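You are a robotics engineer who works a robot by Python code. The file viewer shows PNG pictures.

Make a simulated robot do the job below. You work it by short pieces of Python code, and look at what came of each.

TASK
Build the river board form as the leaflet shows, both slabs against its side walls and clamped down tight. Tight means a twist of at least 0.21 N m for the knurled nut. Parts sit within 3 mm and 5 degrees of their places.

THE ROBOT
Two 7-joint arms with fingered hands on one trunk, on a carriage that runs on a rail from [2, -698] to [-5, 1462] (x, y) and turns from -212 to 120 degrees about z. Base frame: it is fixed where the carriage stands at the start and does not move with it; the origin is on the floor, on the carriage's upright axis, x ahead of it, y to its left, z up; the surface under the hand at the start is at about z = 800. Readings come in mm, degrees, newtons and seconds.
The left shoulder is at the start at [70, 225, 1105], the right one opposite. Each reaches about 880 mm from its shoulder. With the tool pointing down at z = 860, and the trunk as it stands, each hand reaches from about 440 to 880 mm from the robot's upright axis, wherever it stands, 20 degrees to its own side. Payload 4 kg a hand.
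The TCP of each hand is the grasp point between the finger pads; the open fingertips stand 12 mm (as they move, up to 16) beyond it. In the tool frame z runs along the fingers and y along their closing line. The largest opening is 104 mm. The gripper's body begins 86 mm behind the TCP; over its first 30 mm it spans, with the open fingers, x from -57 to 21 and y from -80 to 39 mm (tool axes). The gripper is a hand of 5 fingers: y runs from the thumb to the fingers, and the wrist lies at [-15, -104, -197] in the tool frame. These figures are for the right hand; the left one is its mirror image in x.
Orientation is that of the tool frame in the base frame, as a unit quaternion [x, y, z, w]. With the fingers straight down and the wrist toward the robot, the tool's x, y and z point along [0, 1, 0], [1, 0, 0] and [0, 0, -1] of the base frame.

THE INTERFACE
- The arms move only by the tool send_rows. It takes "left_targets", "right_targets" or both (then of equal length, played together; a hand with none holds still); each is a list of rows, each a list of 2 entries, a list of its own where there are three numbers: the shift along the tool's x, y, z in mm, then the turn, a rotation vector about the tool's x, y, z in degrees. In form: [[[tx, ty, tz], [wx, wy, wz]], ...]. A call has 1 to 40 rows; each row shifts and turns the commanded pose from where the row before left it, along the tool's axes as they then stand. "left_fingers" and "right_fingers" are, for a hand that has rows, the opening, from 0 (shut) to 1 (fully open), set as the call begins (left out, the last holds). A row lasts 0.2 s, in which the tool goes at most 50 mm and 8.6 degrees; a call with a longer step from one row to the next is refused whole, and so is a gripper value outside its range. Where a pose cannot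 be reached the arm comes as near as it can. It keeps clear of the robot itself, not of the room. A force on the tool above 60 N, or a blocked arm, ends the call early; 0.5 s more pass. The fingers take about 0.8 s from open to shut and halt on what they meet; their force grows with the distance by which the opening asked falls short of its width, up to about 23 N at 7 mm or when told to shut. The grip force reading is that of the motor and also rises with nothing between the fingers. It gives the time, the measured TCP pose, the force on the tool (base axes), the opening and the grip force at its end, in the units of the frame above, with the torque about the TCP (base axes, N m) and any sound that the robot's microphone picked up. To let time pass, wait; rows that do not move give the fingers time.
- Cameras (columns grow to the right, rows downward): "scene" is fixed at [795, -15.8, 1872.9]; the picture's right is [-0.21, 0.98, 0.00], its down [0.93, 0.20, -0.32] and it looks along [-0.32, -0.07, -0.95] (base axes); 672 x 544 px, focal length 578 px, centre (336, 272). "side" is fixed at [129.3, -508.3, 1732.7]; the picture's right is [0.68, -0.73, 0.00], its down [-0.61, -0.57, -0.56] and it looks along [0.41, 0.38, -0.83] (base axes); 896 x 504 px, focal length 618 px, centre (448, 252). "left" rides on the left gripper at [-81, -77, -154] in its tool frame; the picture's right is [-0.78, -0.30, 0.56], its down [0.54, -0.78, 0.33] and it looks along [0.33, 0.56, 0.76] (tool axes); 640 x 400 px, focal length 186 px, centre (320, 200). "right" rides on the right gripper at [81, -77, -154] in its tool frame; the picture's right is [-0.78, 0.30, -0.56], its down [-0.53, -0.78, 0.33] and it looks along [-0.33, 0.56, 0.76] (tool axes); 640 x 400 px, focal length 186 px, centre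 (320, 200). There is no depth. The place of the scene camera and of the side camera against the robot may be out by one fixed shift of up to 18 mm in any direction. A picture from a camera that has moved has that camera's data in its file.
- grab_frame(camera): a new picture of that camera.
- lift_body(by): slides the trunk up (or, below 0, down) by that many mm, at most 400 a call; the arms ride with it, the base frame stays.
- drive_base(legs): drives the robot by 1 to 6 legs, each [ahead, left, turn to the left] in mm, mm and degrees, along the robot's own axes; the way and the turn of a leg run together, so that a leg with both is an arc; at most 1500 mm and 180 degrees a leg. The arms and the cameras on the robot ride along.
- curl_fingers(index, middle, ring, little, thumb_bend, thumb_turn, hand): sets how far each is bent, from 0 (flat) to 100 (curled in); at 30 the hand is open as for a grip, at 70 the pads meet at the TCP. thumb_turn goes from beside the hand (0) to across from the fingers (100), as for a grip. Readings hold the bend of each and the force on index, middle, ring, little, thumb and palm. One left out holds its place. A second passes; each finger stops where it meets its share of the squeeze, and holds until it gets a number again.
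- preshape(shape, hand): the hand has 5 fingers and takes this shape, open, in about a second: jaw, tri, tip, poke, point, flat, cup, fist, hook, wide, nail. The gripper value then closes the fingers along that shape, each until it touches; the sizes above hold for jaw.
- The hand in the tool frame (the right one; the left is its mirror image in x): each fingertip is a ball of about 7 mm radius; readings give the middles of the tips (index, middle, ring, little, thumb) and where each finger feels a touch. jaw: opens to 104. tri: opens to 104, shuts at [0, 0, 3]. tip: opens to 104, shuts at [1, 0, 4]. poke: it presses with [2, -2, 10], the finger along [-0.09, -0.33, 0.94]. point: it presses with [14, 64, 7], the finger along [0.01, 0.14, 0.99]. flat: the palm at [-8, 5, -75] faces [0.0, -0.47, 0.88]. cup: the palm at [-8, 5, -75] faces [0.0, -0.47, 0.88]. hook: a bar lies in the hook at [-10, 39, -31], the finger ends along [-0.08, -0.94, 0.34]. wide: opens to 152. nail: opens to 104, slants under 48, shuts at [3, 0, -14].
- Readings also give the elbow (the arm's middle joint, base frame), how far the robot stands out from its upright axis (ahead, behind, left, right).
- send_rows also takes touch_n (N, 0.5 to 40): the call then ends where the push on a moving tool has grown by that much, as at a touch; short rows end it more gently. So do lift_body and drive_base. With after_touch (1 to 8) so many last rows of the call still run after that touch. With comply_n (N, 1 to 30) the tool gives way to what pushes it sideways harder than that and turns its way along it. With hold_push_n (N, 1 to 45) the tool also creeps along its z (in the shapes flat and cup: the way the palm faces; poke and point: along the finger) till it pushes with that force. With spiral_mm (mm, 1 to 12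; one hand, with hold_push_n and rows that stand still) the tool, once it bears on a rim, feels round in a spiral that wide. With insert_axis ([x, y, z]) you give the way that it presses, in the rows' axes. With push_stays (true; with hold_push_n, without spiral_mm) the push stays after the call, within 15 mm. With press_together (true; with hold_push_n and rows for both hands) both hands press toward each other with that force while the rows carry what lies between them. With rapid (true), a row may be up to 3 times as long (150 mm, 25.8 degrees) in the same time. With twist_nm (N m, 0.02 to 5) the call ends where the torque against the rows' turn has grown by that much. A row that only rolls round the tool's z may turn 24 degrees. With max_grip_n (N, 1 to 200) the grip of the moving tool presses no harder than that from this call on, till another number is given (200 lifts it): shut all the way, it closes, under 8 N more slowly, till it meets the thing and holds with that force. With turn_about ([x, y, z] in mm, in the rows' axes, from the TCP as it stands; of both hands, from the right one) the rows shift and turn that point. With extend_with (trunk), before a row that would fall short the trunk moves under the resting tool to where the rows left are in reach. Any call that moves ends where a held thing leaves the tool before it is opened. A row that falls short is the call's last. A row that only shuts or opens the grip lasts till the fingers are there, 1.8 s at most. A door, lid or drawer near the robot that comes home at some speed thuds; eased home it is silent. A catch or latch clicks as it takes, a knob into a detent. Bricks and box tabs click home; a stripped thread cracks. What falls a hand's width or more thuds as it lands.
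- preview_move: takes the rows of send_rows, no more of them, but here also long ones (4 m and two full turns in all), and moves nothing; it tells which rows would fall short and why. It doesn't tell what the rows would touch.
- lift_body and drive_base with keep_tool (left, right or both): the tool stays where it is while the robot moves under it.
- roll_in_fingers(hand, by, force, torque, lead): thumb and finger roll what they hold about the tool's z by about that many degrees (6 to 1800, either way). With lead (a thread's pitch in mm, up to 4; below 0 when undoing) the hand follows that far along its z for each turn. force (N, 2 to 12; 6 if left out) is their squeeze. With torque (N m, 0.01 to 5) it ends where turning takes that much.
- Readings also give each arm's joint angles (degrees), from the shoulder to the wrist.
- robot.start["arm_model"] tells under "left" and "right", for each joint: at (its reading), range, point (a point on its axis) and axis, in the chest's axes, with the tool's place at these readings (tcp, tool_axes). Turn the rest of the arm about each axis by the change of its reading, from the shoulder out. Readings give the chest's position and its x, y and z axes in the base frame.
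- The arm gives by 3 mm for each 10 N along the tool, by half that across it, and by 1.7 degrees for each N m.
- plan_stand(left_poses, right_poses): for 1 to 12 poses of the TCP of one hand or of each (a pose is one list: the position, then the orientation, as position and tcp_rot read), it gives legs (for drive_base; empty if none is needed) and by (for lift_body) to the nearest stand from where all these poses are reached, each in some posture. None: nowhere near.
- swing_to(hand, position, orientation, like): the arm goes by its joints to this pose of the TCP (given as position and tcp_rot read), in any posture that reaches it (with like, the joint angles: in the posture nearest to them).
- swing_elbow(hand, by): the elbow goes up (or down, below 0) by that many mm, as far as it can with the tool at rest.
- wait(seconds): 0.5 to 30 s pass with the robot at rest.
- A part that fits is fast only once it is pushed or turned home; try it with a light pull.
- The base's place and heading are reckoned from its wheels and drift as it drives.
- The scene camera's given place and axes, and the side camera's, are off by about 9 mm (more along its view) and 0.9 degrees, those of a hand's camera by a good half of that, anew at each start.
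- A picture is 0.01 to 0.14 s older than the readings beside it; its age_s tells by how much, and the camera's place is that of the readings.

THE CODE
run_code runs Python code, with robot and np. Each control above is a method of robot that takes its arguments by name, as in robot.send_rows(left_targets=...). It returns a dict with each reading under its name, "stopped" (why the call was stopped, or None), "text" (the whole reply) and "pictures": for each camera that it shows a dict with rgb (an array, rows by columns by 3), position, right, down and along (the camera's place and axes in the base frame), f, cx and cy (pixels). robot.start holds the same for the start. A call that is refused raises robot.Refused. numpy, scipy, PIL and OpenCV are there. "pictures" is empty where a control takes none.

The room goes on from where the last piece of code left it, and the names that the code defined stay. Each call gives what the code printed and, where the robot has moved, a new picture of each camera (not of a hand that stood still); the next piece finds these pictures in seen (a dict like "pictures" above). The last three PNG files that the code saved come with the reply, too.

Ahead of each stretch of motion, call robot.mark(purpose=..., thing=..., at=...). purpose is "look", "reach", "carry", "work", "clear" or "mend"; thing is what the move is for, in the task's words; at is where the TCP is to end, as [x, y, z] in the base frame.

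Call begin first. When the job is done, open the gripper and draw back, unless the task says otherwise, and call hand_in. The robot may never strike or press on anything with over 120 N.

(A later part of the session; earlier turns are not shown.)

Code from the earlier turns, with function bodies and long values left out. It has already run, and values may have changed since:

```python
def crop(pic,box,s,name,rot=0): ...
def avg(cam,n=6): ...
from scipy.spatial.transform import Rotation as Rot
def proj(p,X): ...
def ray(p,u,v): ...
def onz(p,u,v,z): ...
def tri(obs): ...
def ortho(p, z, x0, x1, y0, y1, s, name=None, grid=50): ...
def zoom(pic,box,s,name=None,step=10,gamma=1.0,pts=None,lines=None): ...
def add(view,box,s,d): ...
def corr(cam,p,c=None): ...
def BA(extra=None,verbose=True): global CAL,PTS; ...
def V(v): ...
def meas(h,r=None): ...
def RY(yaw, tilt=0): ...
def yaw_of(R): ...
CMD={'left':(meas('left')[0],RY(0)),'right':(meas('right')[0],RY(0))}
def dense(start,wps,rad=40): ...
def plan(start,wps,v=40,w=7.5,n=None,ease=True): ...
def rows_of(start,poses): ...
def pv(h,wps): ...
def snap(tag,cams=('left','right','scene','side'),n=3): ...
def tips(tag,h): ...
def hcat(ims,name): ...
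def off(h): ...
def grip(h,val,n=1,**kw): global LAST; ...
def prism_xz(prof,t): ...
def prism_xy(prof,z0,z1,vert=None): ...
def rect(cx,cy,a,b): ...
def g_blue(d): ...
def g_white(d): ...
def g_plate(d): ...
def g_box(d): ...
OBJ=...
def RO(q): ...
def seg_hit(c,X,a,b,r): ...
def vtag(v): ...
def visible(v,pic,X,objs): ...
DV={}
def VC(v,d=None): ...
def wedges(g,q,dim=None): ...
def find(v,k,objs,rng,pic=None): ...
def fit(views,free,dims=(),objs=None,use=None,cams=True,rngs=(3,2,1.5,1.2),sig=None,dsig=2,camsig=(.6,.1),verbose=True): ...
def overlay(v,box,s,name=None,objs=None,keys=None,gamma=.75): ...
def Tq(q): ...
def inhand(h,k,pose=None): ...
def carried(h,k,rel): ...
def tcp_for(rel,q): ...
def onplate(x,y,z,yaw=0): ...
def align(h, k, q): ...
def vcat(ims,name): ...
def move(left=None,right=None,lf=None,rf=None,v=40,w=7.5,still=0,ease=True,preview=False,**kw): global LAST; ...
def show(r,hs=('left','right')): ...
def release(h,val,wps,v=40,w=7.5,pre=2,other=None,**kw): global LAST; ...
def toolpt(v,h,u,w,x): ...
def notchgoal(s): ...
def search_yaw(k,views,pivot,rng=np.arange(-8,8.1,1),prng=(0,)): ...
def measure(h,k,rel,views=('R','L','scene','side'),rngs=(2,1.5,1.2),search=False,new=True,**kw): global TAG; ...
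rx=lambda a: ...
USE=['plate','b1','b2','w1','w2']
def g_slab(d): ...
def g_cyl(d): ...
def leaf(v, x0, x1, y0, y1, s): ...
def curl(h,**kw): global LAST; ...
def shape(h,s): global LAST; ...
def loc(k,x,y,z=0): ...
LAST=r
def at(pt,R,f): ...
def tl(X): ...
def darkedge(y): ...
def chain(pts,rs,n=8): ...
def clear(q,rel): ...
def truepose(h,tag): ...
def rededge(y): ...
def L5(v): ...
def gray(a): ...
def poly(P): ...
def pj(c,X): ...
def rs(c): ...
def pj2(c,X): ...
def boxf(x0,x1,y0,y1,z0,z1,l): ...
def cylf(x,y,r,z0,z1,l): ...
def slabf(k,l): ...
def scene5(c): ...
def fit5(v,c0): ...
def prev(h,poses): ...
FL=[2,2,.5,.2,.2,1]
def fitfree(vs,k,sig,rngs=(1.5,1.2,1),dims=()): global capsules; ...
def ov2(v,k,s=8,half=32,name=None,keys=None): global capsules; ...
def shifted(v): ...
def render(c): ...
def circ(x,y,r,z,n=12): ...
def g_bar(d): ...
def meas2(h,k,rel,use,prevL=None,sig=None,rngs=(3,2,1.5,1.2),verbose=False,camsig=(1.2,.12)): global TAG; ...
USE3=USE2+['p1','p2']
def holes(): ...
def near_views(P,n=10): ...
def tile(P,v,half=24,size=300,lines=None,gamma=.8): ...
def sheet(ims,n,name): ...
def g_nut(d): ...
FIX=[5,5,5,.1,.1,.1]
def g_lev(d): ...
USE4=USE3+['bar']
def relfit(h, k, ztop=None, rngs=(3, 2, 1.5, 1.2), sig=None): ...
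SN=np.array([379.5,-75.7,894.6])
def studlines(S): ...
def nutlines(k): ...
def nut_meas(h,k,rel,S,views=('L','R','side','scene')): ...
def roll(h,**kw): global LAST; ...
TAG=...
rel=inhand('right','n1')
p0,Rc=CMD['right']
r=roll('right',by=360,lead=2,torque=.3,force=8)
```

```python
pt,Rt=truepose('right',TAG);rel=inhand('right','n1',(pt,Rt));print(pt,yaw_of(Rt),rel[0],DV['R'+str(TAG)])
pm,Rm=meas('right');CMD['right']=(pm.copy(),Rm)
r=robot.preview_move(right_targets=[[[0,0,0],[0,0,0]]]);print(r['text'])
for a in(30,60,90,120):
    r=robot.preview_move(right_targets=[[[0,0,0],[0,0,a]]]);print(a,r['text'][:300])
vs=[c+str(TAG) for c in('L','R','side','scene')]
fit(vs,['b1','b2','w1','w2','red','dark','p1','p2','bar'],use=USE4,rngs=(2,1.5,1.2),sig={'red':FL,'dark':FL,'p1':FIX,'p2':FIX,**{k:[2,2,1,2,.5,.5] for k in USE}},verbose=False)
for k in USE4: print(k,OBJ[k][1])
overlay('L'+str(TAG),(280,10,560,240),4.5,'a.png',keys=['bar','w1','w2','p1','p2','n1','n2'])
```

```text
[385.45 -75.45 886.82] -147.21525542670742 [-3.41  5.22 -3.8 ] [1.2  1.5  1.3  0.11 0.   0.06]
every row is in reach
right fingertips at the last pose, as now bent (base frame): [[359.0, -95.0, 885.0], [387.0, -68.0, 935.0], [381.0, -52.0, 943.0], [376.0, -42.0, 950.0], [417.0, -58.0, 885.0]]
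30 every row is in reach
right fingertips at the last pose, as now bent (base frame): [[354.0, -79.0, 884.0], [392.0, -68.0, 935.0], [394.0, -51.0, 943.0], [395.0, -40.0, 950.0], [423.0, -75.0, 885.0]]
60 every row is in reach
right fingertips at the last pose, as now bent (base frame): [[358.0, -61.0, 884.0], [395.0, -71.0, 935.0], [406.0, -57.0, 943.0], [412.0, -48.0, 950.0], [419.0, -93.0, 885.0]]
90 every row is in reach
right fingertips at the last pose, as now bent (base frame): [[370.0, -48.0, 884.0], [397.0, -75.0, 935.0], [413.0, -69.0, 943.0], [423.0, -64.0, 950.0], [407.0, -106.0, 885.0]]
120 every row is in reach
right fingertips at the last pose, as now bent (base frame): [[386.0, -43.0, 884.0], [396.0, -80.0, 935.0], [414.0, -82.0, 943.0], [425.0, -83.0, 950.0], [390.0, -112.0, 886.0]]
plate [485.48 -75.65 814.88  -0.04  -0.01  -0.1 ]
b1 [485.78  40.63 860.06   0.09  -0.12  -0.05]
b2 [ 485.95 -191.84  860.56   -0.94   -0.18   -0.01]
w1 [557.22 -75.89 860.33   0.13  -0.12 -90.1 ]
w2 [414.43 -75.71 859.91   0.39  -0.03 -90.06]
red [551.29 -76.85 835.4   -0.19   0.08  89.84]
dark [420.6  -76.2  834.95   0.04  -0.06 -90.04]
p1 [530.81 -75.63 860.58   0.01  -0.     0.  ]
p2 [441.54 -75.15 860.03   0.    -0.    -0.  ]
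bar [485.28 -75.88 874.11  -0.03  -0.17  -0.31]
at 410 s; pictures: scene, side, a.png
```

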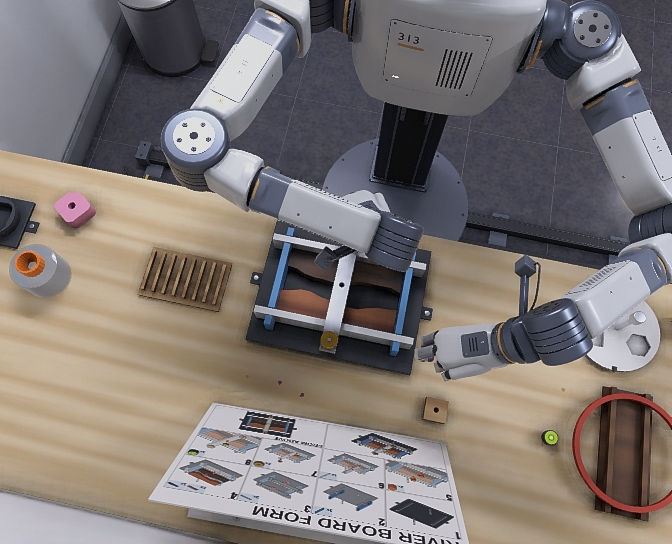

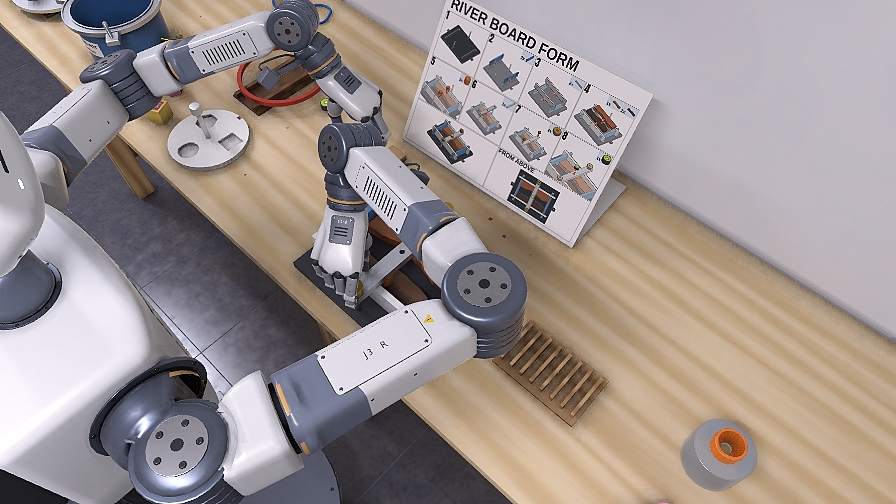

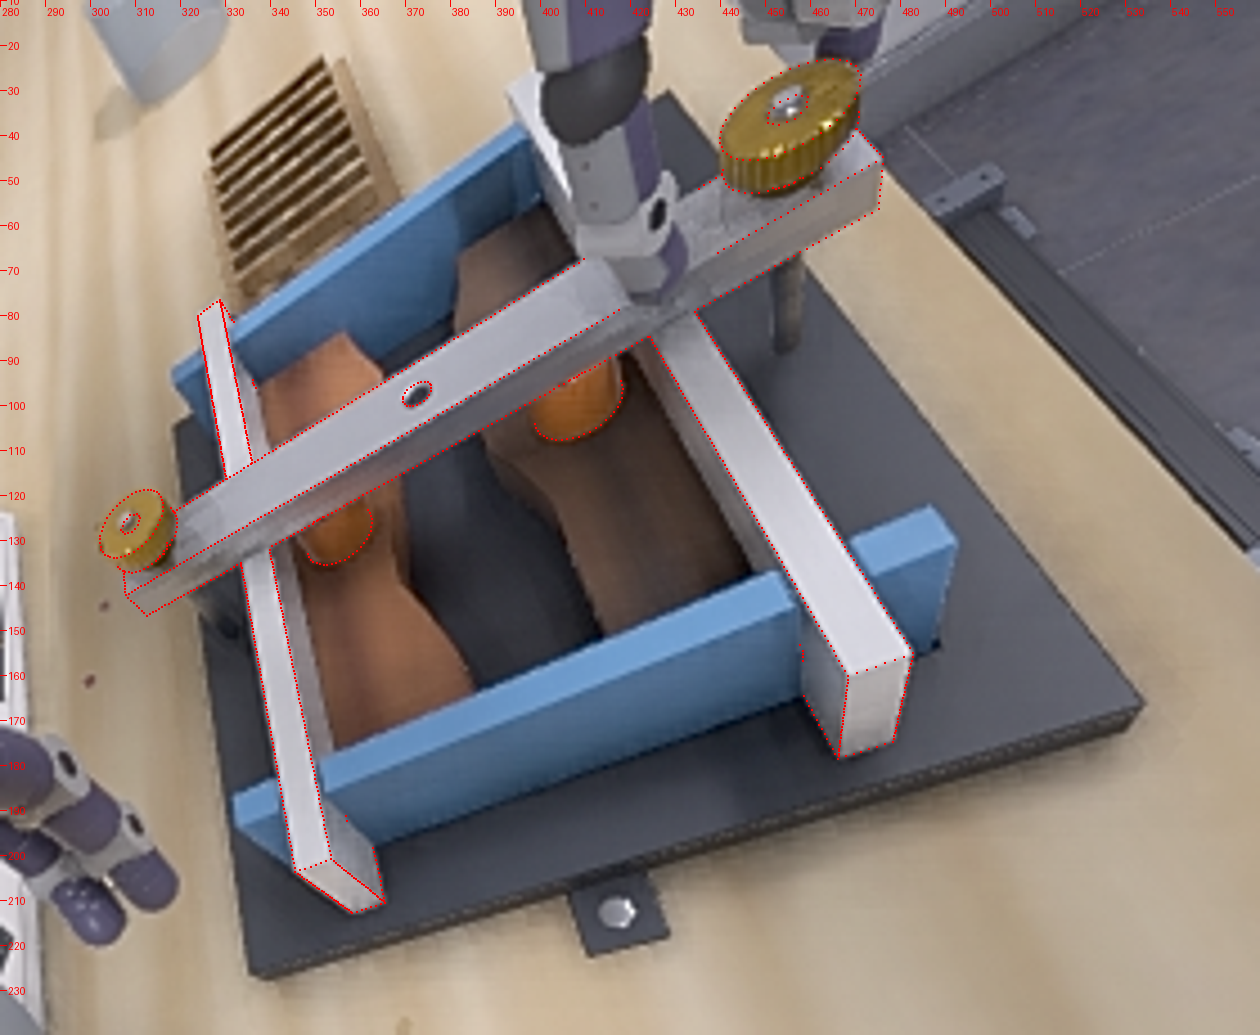

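```python
CMD['right']=(pm+[.8,0,.4],Rm);p0,Rc=CMD['right']
robot.mark(purpose='work',thing='second knurled nut',at=[380.5,-76.5,890])
move(right=[(p0+Rc.apply(rel[0]-[.5,-1.2,-1.4]),Rc)],v=3,ease=False,rf=.42)
OBJ['n1'][1][:]=[379.3,-75.4,890.65,0,0,0]
def where(h,k):
    meas2(h,'bar',None,USE3,verbose=False);pt,Rt=truepose(h,TAG);r=inhand(h,k,(pt,Rt));print('true tcp',pt,'nut in tool',r[0],LAST[h+'_fingertips'][0],LAST[h+'_fingertips'][4]);return r
rel=where('right','n1')
ov2('R'+str(TAG),'n1',7,48,'a.png')
```

```text
t 410.6 stopped: 
right [379.8 -77.5 889.9] yaw -147.23 z [-0.37 -0.45] F [-0.1, -0.4, 0.7] T [0.03, 0.0, -0.02] w 44.1 ff [0.0, 0.0, 0.0, 0.0, 0.0, 0.1] | cmd-meas [0.2  0.33 0.55]
bar [485.49 -75.83 874.17  -0.1   -0.12  -0.34]
true tcp [379.1  -76.06 888.23] nut in tool [-0.44 -0.5  -2.43] [0.0, 29.3, 3.1] [-0.2, -29.8, 3.2]
at 411 s; pictures: scene, right, side, a.png
```

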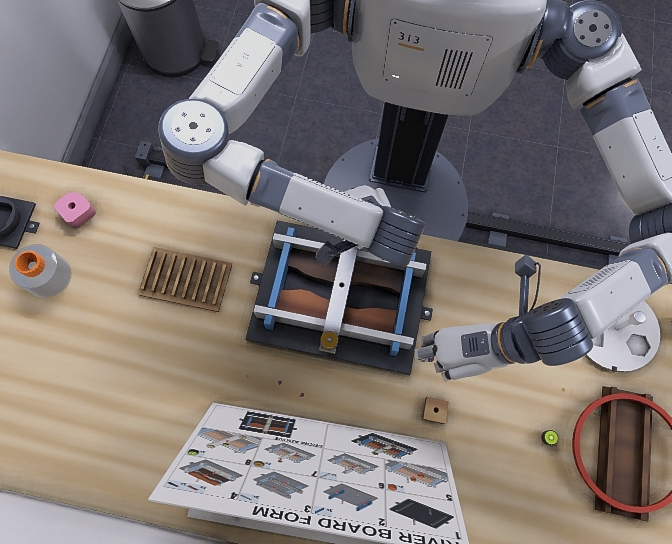

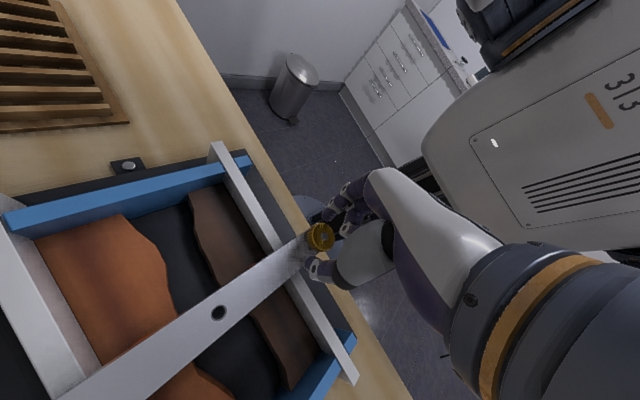

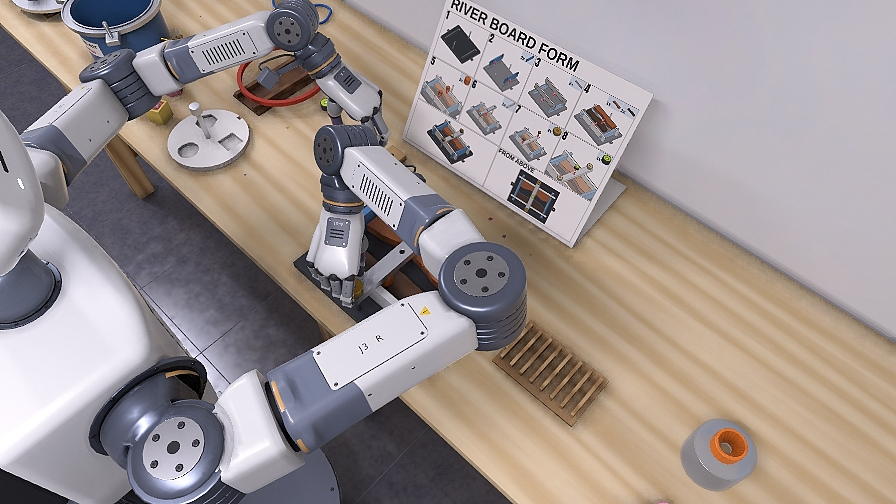

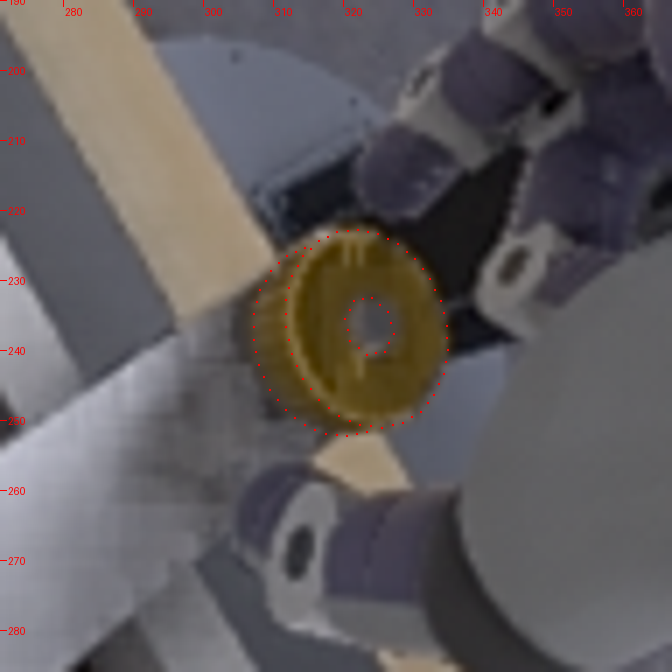

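```python
def axis_torque(h,S):
    p=meas(h)[0];F=np.array(LAST[h+'_force']);T=np.array(LAST[h+'_wrist_torque']);return T[2]
def twist(h,deg,step,nm,pt=None,still=0):
    global LAST
    n=int(round(deg/step));R_before=meas(h)[1];kw={}
    if pt is not None: kw['turn_about']=list(pt)
    r=robot.send_rows(**{h+'_targets':[[[0,0,0],[0,0,step]]]*n+[[[0,0,0],[0,0,0]]]*still},twist_nm=nm,**kw);LAST=r
    CMD[h]=(CMD[h][0],CMD[h][1]*Rot.from_rotvec([0,0,np.radians(deg)]) if not r['stopped'] else meas(h)[1])
    show(r,[h]);print(r['stopped']);print('turned',np.degrees((R_before.inv()*meas(h)[1]).as_rotvec()),r[h+'_fingertips'][0],r[h+'_fingertips'][4],r.get(h+'_touch'));return r
grip('right',0,n=3,max_grip_n=200);print(LAST['right_touch'])
if min(LAST['right_finger forces'][0],LAST['right_finger forces'][4])>8:
    r=twist('right',40,2,.3)
TAG+=1;snap(TAG,('right','left'))
ov2('R'+str(TAG),'n1',7,48,'a.png')
```

```text
t 412.7 stopped: 
right [380.3 -77.8 889.6] yaw -147.23 z [-0.37 -0.45] F [1.5, -1.3, 0.1] T [-0.03, 0.04, -0.06] w 23.7 ff [14.7, 0.0, 0.0, 0.0, 15.9, 0.0] | cmd-meas [-0.3   0.63  0.85]
[[2.8, 18.7, 3.9], [-9.6, -3.4, -56.2], [-25.1, -6.7, -64.6], [-36.3, -6.9, -68.7], [1.3, -17.5, 3.0]]
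[[1.0, 14.1, 3.9], None, None, None, [-0.1, -13.0, 3.0]]
t 418.2 stopped: stopped in row 20 (right hand): the held thing left the tool; the commanded pose is now th
right [377.5 -93.1 891. ] yaw 173.84 z [-0.37 -2.33] F [-1.7, -11.9, 0.9] T [-0.04, -0.02, 0.06] w 0.0 ff [0.0, 0.0, 0.0, 0.0, 0.1, 0.0] | cmd-meas [ 2.5  15.93 -0.55]
stopped in row 20 (right hand): the held thing left the tool; the commanded pose is now the measured one
turned [-0.44  1.87 38.93] [1.8, 2.5, 4.2] [8.0, -2.0, 2.3] None
at 418 s; pictures: scene, right, side, a.png
```

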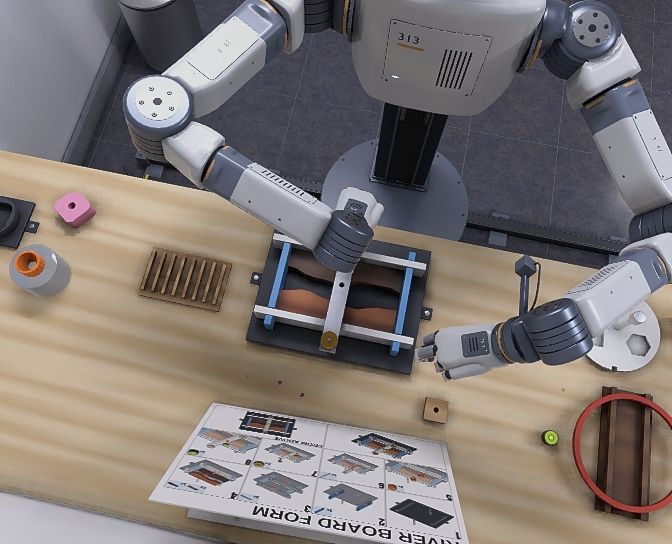

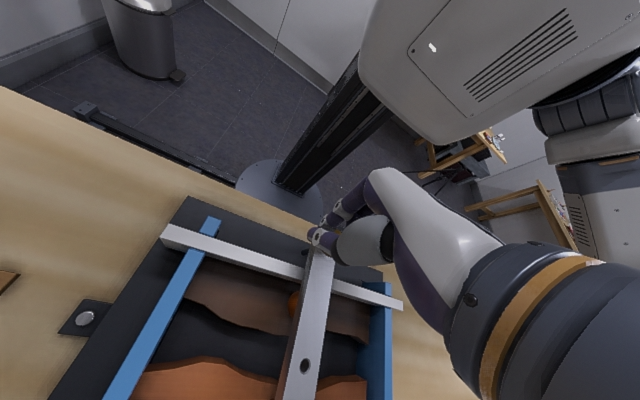

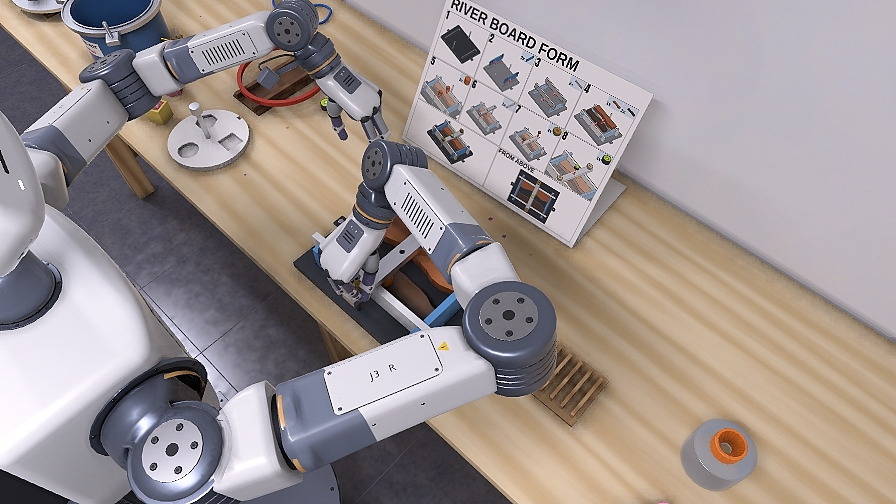

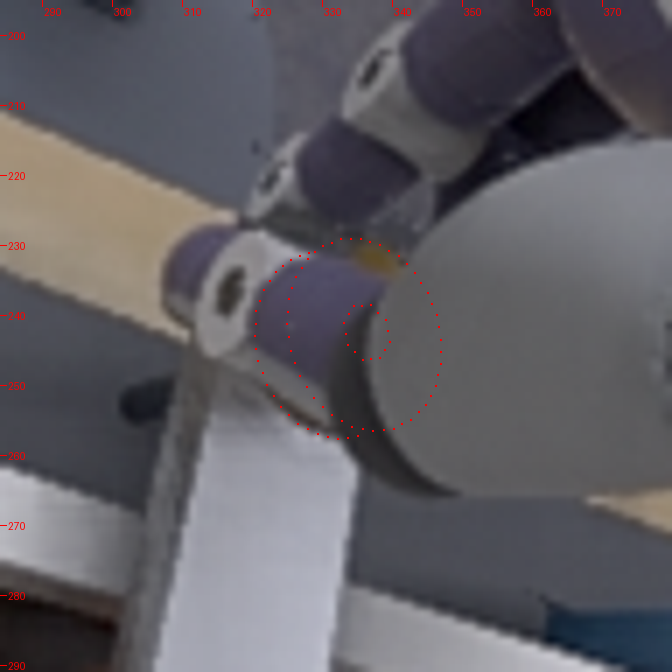

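```python
g=[robot.grab_frame(camera='side') for i in range(3)];print([(x.get('right_wrist_torque'),x.get('right_force')) for x in g])
pm,Rm=meas('right');CMD['right']=(pm.copy(),Rm)
robot.mark(purpose='mend',thing='second knurled nut',at=[380,-76,915])
Rs=RY(125)
w_=[(pm+[0,-3,24],RY(172),8),(np.array([381,-76.5,918.]),Rs)]
r=move(right=w_+[(np.array([381,-76.5,889.]),Rs),(np.array([381,-76.5,889.]),RY(50))],preview=True,v=14)
if r['text'].startswith('every row'):
    move(right=w_,v=14,w=7.5)
    shape('right','tri')
    rel=where('right','n1')
    overlay('L'+str(TAG),(280,10,560,240),4.5,'a.png',keys=['bar','w1','w2','p1','p2','n1','n2'])
```

```text
[(None, None), (None, None), (None, None)]
22 every row is in reach
right fingertips at the last pose, as now bent (base frame): [[383.0, -67.0, 884.0], [387.0, -80.0, 944.0], [398.0, -92.0, 951.0], [406.0, -101.0, 957.0], [375.0, -67.0, 886.0]]
t 420.7 stopped: 
right [384.1 -72.  915.9] yaw 124.91 z [-0.25  0.4 ] F [-0.2, -0.2, 0.7] T [0.0, 0.03, -0.03] w 0.0 ff [0.1, 0.0, 0.1, 0.0, 0.0, 0.1] | cmd-meas [-3.1 -4.5  2.1]
[34.0, 36.0, 98.0, 98.0, 33.0, 98.0] [[6.5, 52.7, 4.7], [-8.4, 51.7, 4.2], [-24.4, -6.4, -58.9], [-36.8, -8.0, -65.3], [0.1, -54.3, 3.4]] 94.0
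bar [485.52 -75.76 874.12  -0.46  -0.15  -0.31]
true tcp [384.37 -69.53 914.54] nut in tool [ 7.53 -2.11 23.87] [6.5, 52.7, 4.7] [0.1, -54.3, 3.4]
at 424 s; pictures: scene, right, side, a.png
```

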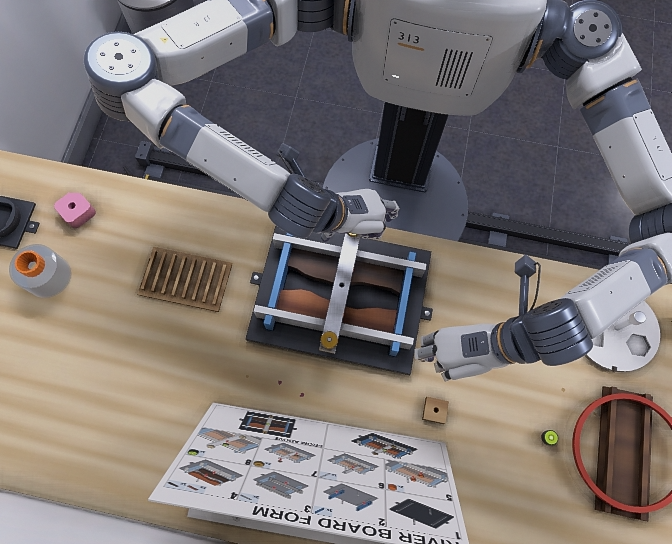

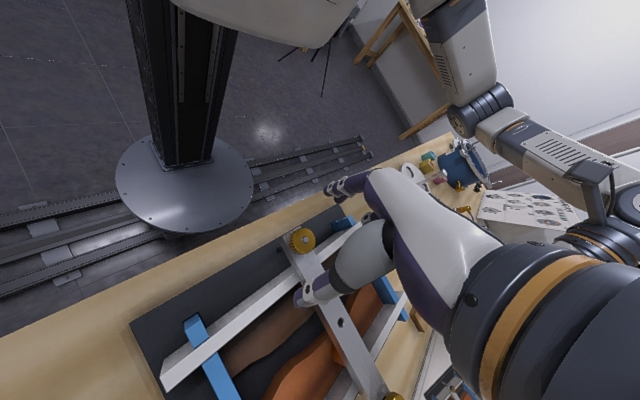

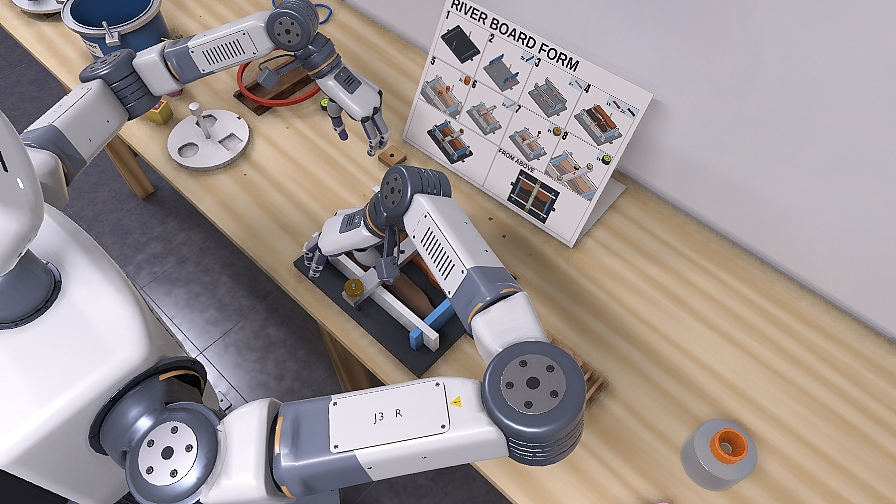

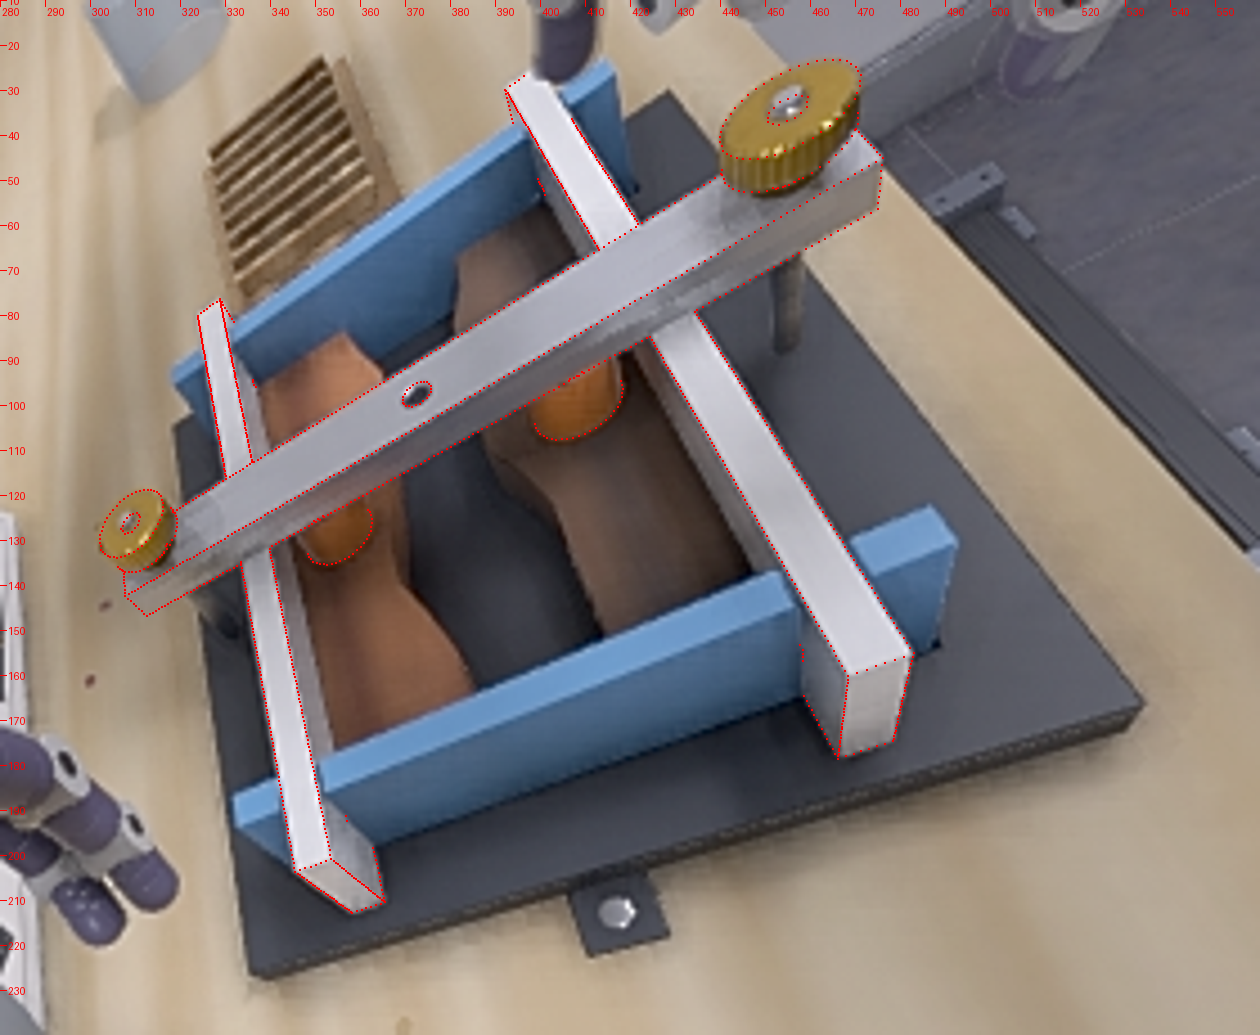

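```python
pm,Rm=meas('right');CMD['right']=(pm.copy(),Rm);p0,Rc=CMD['right']
robot.mark(purpose='reach',thing='second knurled nut',at=[379.5,-76.5,890])
d=Rc.apply(rel[0]-[0,-1.2,-1.5])
move(right=[(p0+d*[1,1,.35],Rc,4),(p0+d,Rc)],v=7,rf=.44)
rel=where('right','n1')
ov2('R'+str(TAG),'n1',7,48,'a.png')
```

```text
t 425.7 stopped: 
right [376.9 -76.7 891.8] yaw 125.02 z [-0.25  0.4 ] F [0.4, 0.6, -0.3] T [-0.01, -0.02, 0.0] w 44.3 ff [0.0, 0.0, 0.0, 0.0, 0.0, 0.0] | cmd-meas [ 1.45 -0.09 -1.28]
bar [485.46 -75.81 874.07  -0.2   -0.21  -0.26]
true tcp [376.78 -74.71 889.93] nut in tool [-1.67 -2.   -0.73] [8.7, 29.4, 4.2] [0.4, -28.8, 2.8]
at 426 s; pictures: scene, right, side, a.png
```

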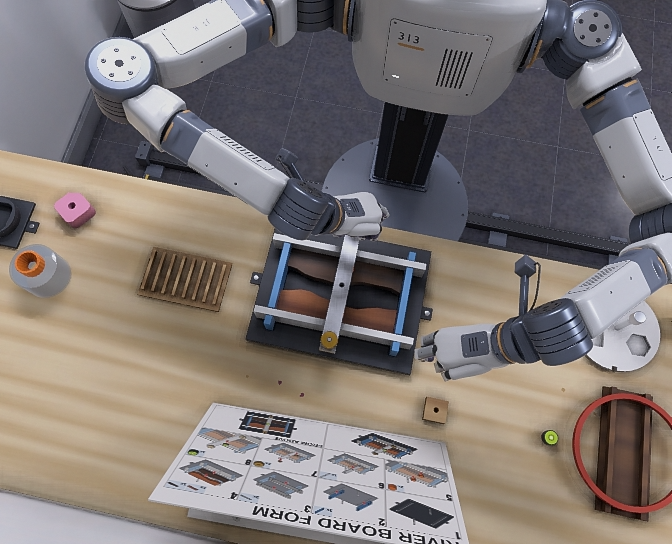

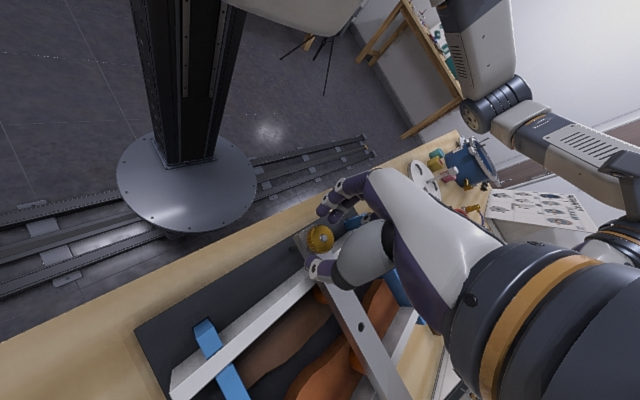

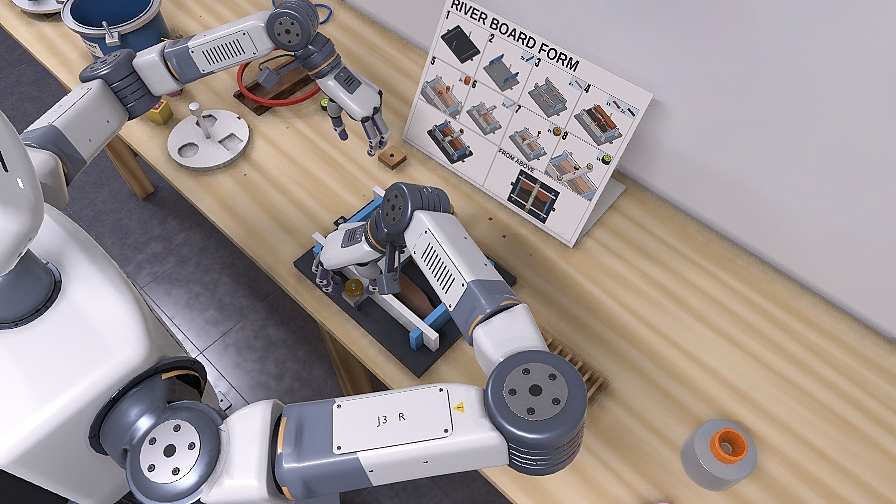

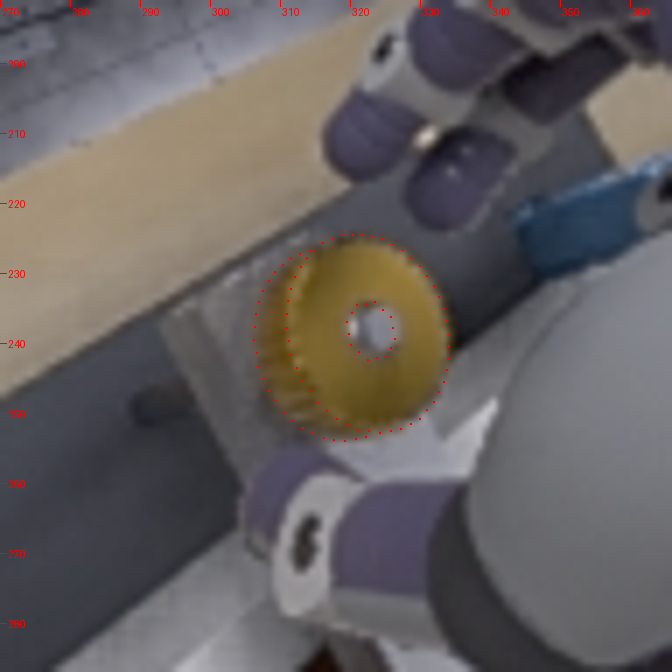

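```python
robot.mark(purpose='work',thing='second knurled nut',at=[378.5,-76.5,891])
p0,Rc=CMD['right']
move(right=[(p0+Rc.apply([-1.3,-.7,.7]),Rc)],rf=0,v=2,ease=False,still=7,max_grip_n=200)
print(LAST['right_fingertips'],LAST['right_touch'],LAST.get('right_mean force'))
ff=LAST['right_finger forces']
if min(ff[0],ff[1])>3 and ff[4]>10:
    r=twist('right',12,2,.3,pt=[0,-1,0],still=1)
TAG+=1;snap(TAG,('right','left'))
hcat([ov2('R'+str(TAG),'n1',7,48),ov2('L'+str(TAG),'n1',14,24)],'a.png')
```

```text
t 427.8 stopped: 
right [377.3 -75.9 891.2] yaw 125.28 z [-0.28  0.51] F [0.5, -0.5, 0.4] T [-0.04, 0.01, 0.04] w 20.9 ff [6.4, 7.8, 0.1, 0.0, 14.7, 0.0] | cmd-meas [ 2.51 -0.71 -1.39]
[[7.9, 15.3, 4.5], [-8.7, 16.0, 3.3], [-24.6, -6.8, -62.6], [-34.4, -9.2, -67.8], [0.8, -20.7, 2.7]] [[6.5, 11.3, 4.2], [-7.4, 12.4, 4.1], None, None, [-0.2, -14.8, 2.8]] [-0.04, -0.2, 0.49]
t 429.3 stopped: 
right [377.4 -76.9 890.1] yaw 113.43 z [-0.29  0.29] F [-2.3, -2.1, -0.1] T [0.02, 0.01, 0.14] w 19.0 ff [11.0, 11.7, 0.0, 0.1, 21.5, 0.1] | cmd-meas [ 2.41  0.29 -0.29]
None
turned [ 0.19  0.12 11.85] [9.2, 14.9, 2.8] [-4.5, -18.8, 1.5] [[5.8, 12.1, 2.9], [-7.9, 12.7, 3.3], None, None, [-3.4, -15.0, 2.5]]
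at 429 s; pictures: scene, right, side, a.png
```

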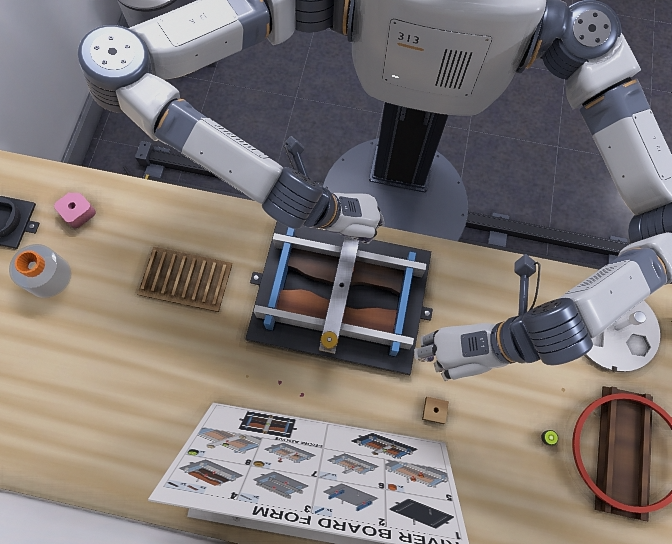

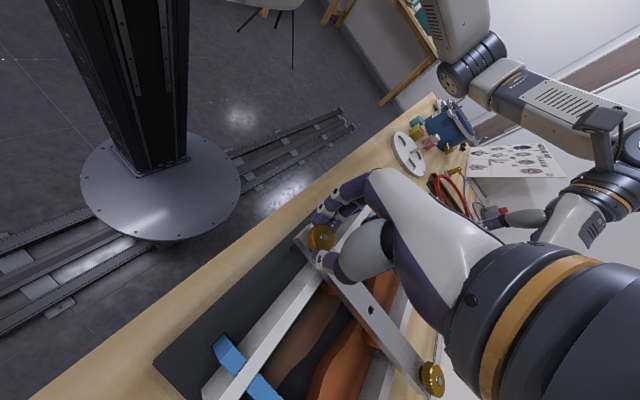

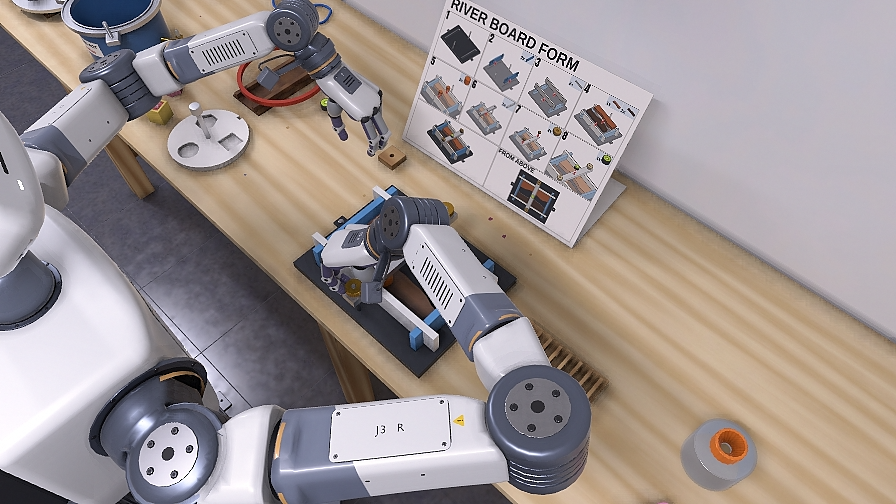

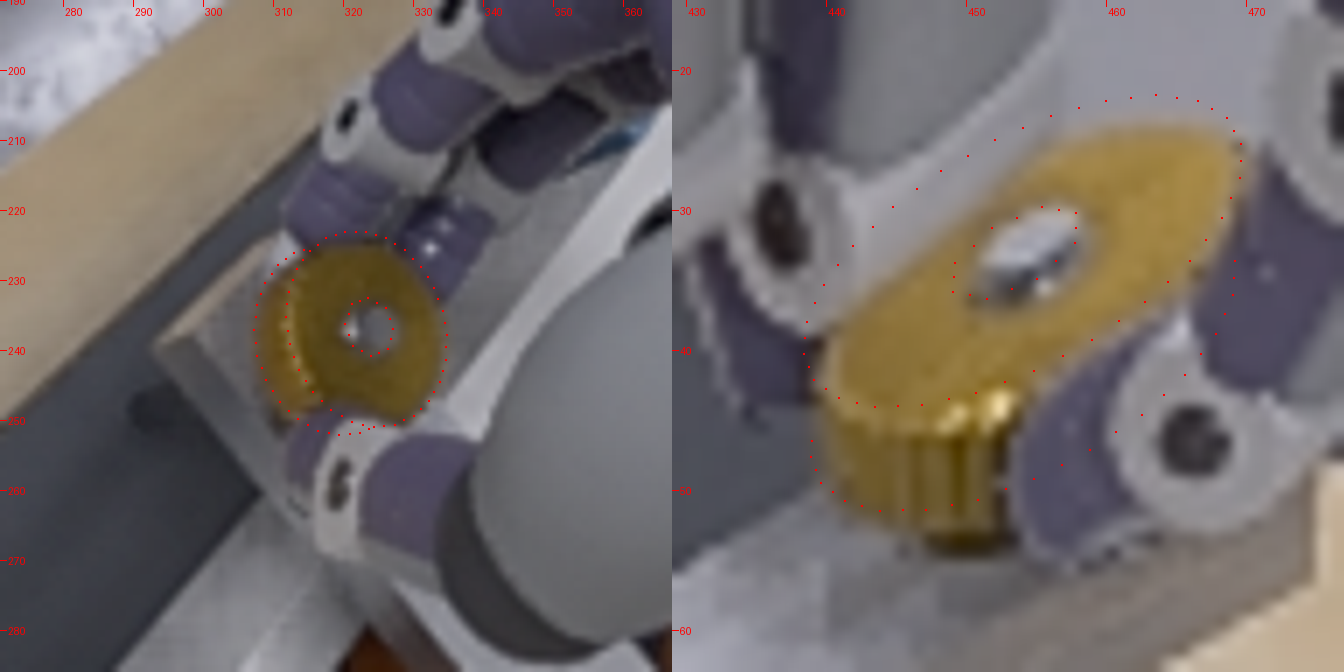

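```python
r=twist('right',12,2,.16,pt=[0,-1,0],still=1)
TAG+=1;snap(TAG,('right','left'))
hcat([ov2('R'+str(TAG),'n1',7,48),ov2('L'+str(TAG),'n1',14,24)],'a.png')
```

```text
t 432.0 stopped: 
right [383.3 -75.7 890.3] yaw 101.36 z [-0.09  0.91] F [5.7, 0.7, -0.1] T [-0.03, -0.05, 0.21] w 18.5 ff [15.0, 12.5, 0.1, 0.1, 24.3, 0.1] | cmd-meas [-3.49 -0.91 -0.49]
None
turned [-0.53 -0.38 12.06] [8.6, 17.4, 4.3] [0.0, -19.5, 2.1] [[7.7, 13.2, 4.6], [-4.6, 10.4, 7.1], None, None, [1.1, -14.9, 2.1]]
at 432 s; pictures: scene, right, side, a.png
```

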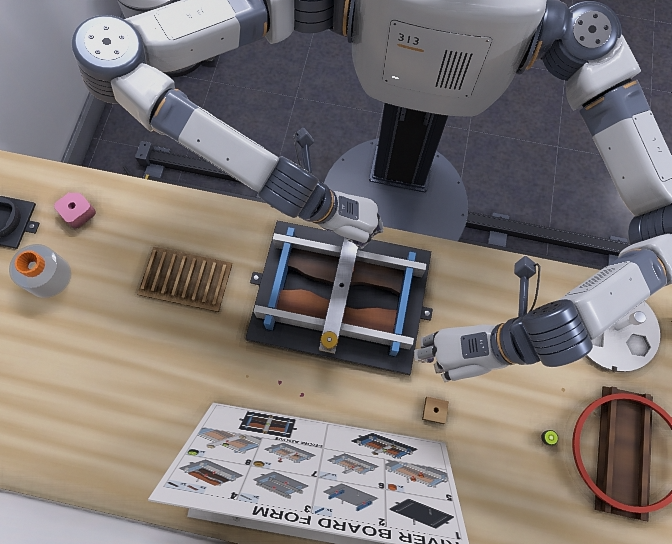

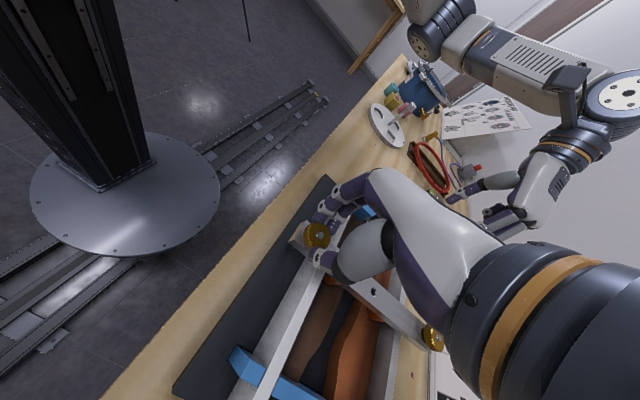

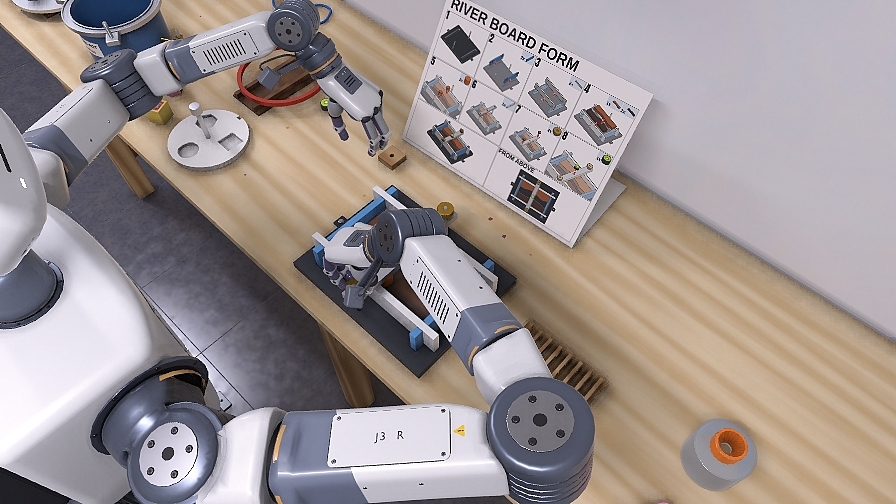

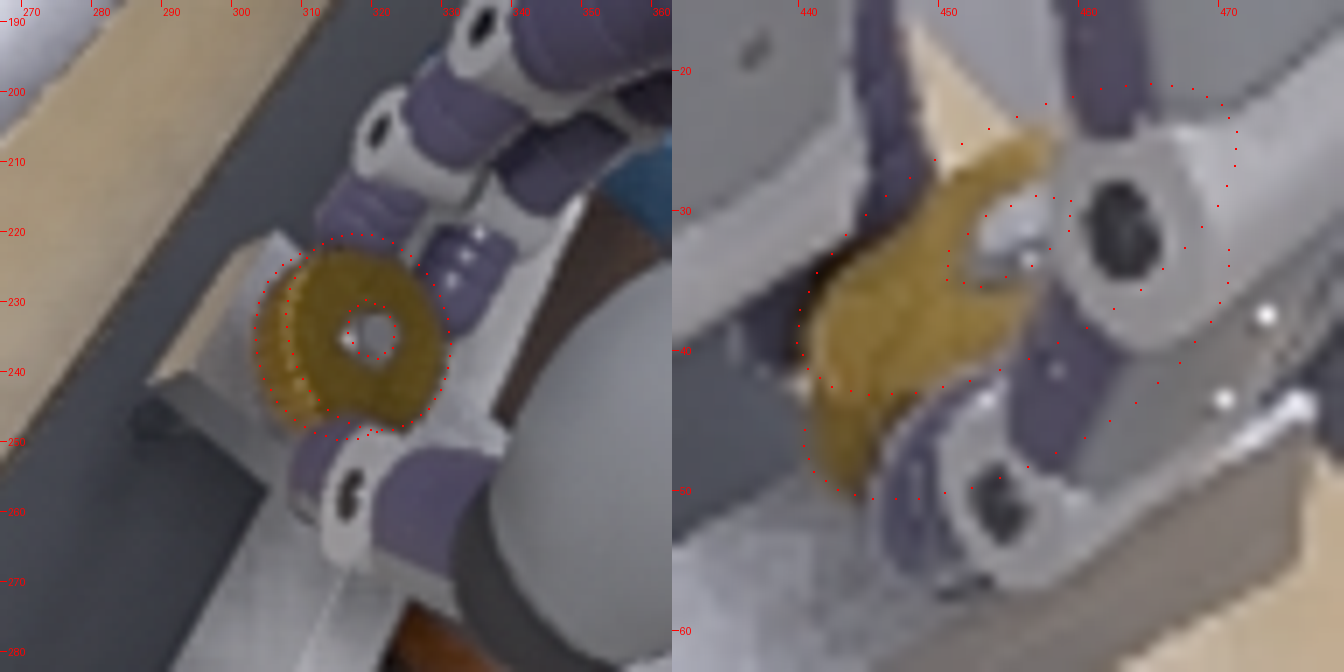

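```python
print(LAST['text'])
print(LAST['right_fingertips'],LAST['right_touch'])
r=robot.send_rows(right_targets=[[[.5,0,-.15],[0,0,2]]]*4+[[[0,0,0],[0,0,2]]]*2+[[[0,0,0],[0,0,0]]],twist_nm=.11);LAST=r;CMD['right']=meas('right');show(r,['right']);print(r['right_fingertips'],r.get('right_touch'))
TAG+=1;snap(TAG,('right','left'))
hcat([ov2('R'+str(TAG),'n1',7,48),ov2('L'+str(TAG),'n1',14,24)],'a.png')
```

```text
time_s: 432.0
left_position: [577.9, 122.3, 924.4]
left_tcp_rot: [0.992, 0.128, -0.001, -0.002]
left_force: [-0.3, -0.1, -0.3]
left_wrist_torque: [0.0, 0.01, 0.03]
left_width: 48.0
left_finger_force: 0.1
left_shape: tri
left_bend: [52.0, 52.0, 95.0, 96.0, 52.0, 100.0]
left_finger forces: [0.1, 0.0, 0.0, 0.0, 0.0, 0.0]
left_fingertips: [[-8.8, 30.7, 3.9], [8.7, 31.4, 4.0], [25.7, -7.3, -56.1], [36.0, -7.8, -61.3], [0.9, -31.7, 2.4]]
left_joint angles: [70.9, 38.9, -58.0, 90.2, 92.8, -77.0, -29.7]
left_elbow: [335.8, 425.0, 1023.0]
right_position: [383.3, -75.7, 890.3]
right_tcp_rot: [-0.099, 0.995, 0.008, 0.0]
right_force: [5.7, 0.7, -0.1]
right_wrist_torque: [-0.03, -0.05, 0.21]
right_width: 18.5
right_finger_force: 23.2
right_shape: tri
right_bend: [63.0, 66.0, 100.0, 100.0, 62.0, 100.0]
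right_finger forces: [15.0, 12.5, 0.1, 0.1, 24.3, 0.1]
right_fingertips: [[8.6, 17.4, 4.3], [-9.5, 14.3, 2.3], [-25.1, -4.1, -65.8], [-36.7, -5.5, -69.8], [0.0, -19.5, 2.1]]
right_touch: [[7.7, 13.2, 4.6], [-4.6, 10.4, 7.1], -, -, [1.1, -14.9, 2.1]]
right_joint angles: [103.2, 49.1, -108.4, 122.9, 116.7, -46.8, -40.9]
right_elbow: [300.0, -468.9, 1151.3]
right joints allow a turn about the tool's z of: [70.0, -170.0]
trunk travel left (down, up): [-598.0, 342.0]
robot x, y, heading: [-2.1, -0.1, 0.1]
stands out: [643.0, 228.0, 1682.0, 919.0]
chest position: [1.6, -0.7, 1103.5]
chest axes: [[1.0, 0.0, -0.0011], [0.0, 1.0, 0.0001], [0.0011, -0.0001, 1.0]]
[[8.6, 17.4, 4.3], [-9.5, 14.3, 2.3], [-25.1, -4.1, -65.8], [-36.7, -5.5, -69.8], [0.0, -19.5, 2.1]] [[7.7, 13.2, 4.6], [-4.6, 10.4, 7.1], None, None, [1.1, -14.9, 2.1]]
t 433.8 stopped: stopped in row 5 (right hand): the torque grew by the amount asked; the commanded pose is 
right [383.3 -75.8 891.2] yaw 93.09 z [0.1  0.69] F [3.3, 0.2, 0.5] T [0.02, 0.02, 0.31] w 18.2 ff [16.0, 9.2, 0.0, 0.1, 23.9, 0.1] | cmd-meas [0. 0. 0.]
[[8.9, 16.4, 4.1], [-8.0, 13.6, 2.3], [-25.1, -4.1, -65.8], [-36.7, -5.5, -69.8], [-2.1, -19.5, 3.0]] [[7.4, 12.9, 3.8], [-4.7, 10.7, 5.4], None, None, [-0.2, -14.9, 1.8]]
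at 434 s; pictures: scene, right, side, a.png
```

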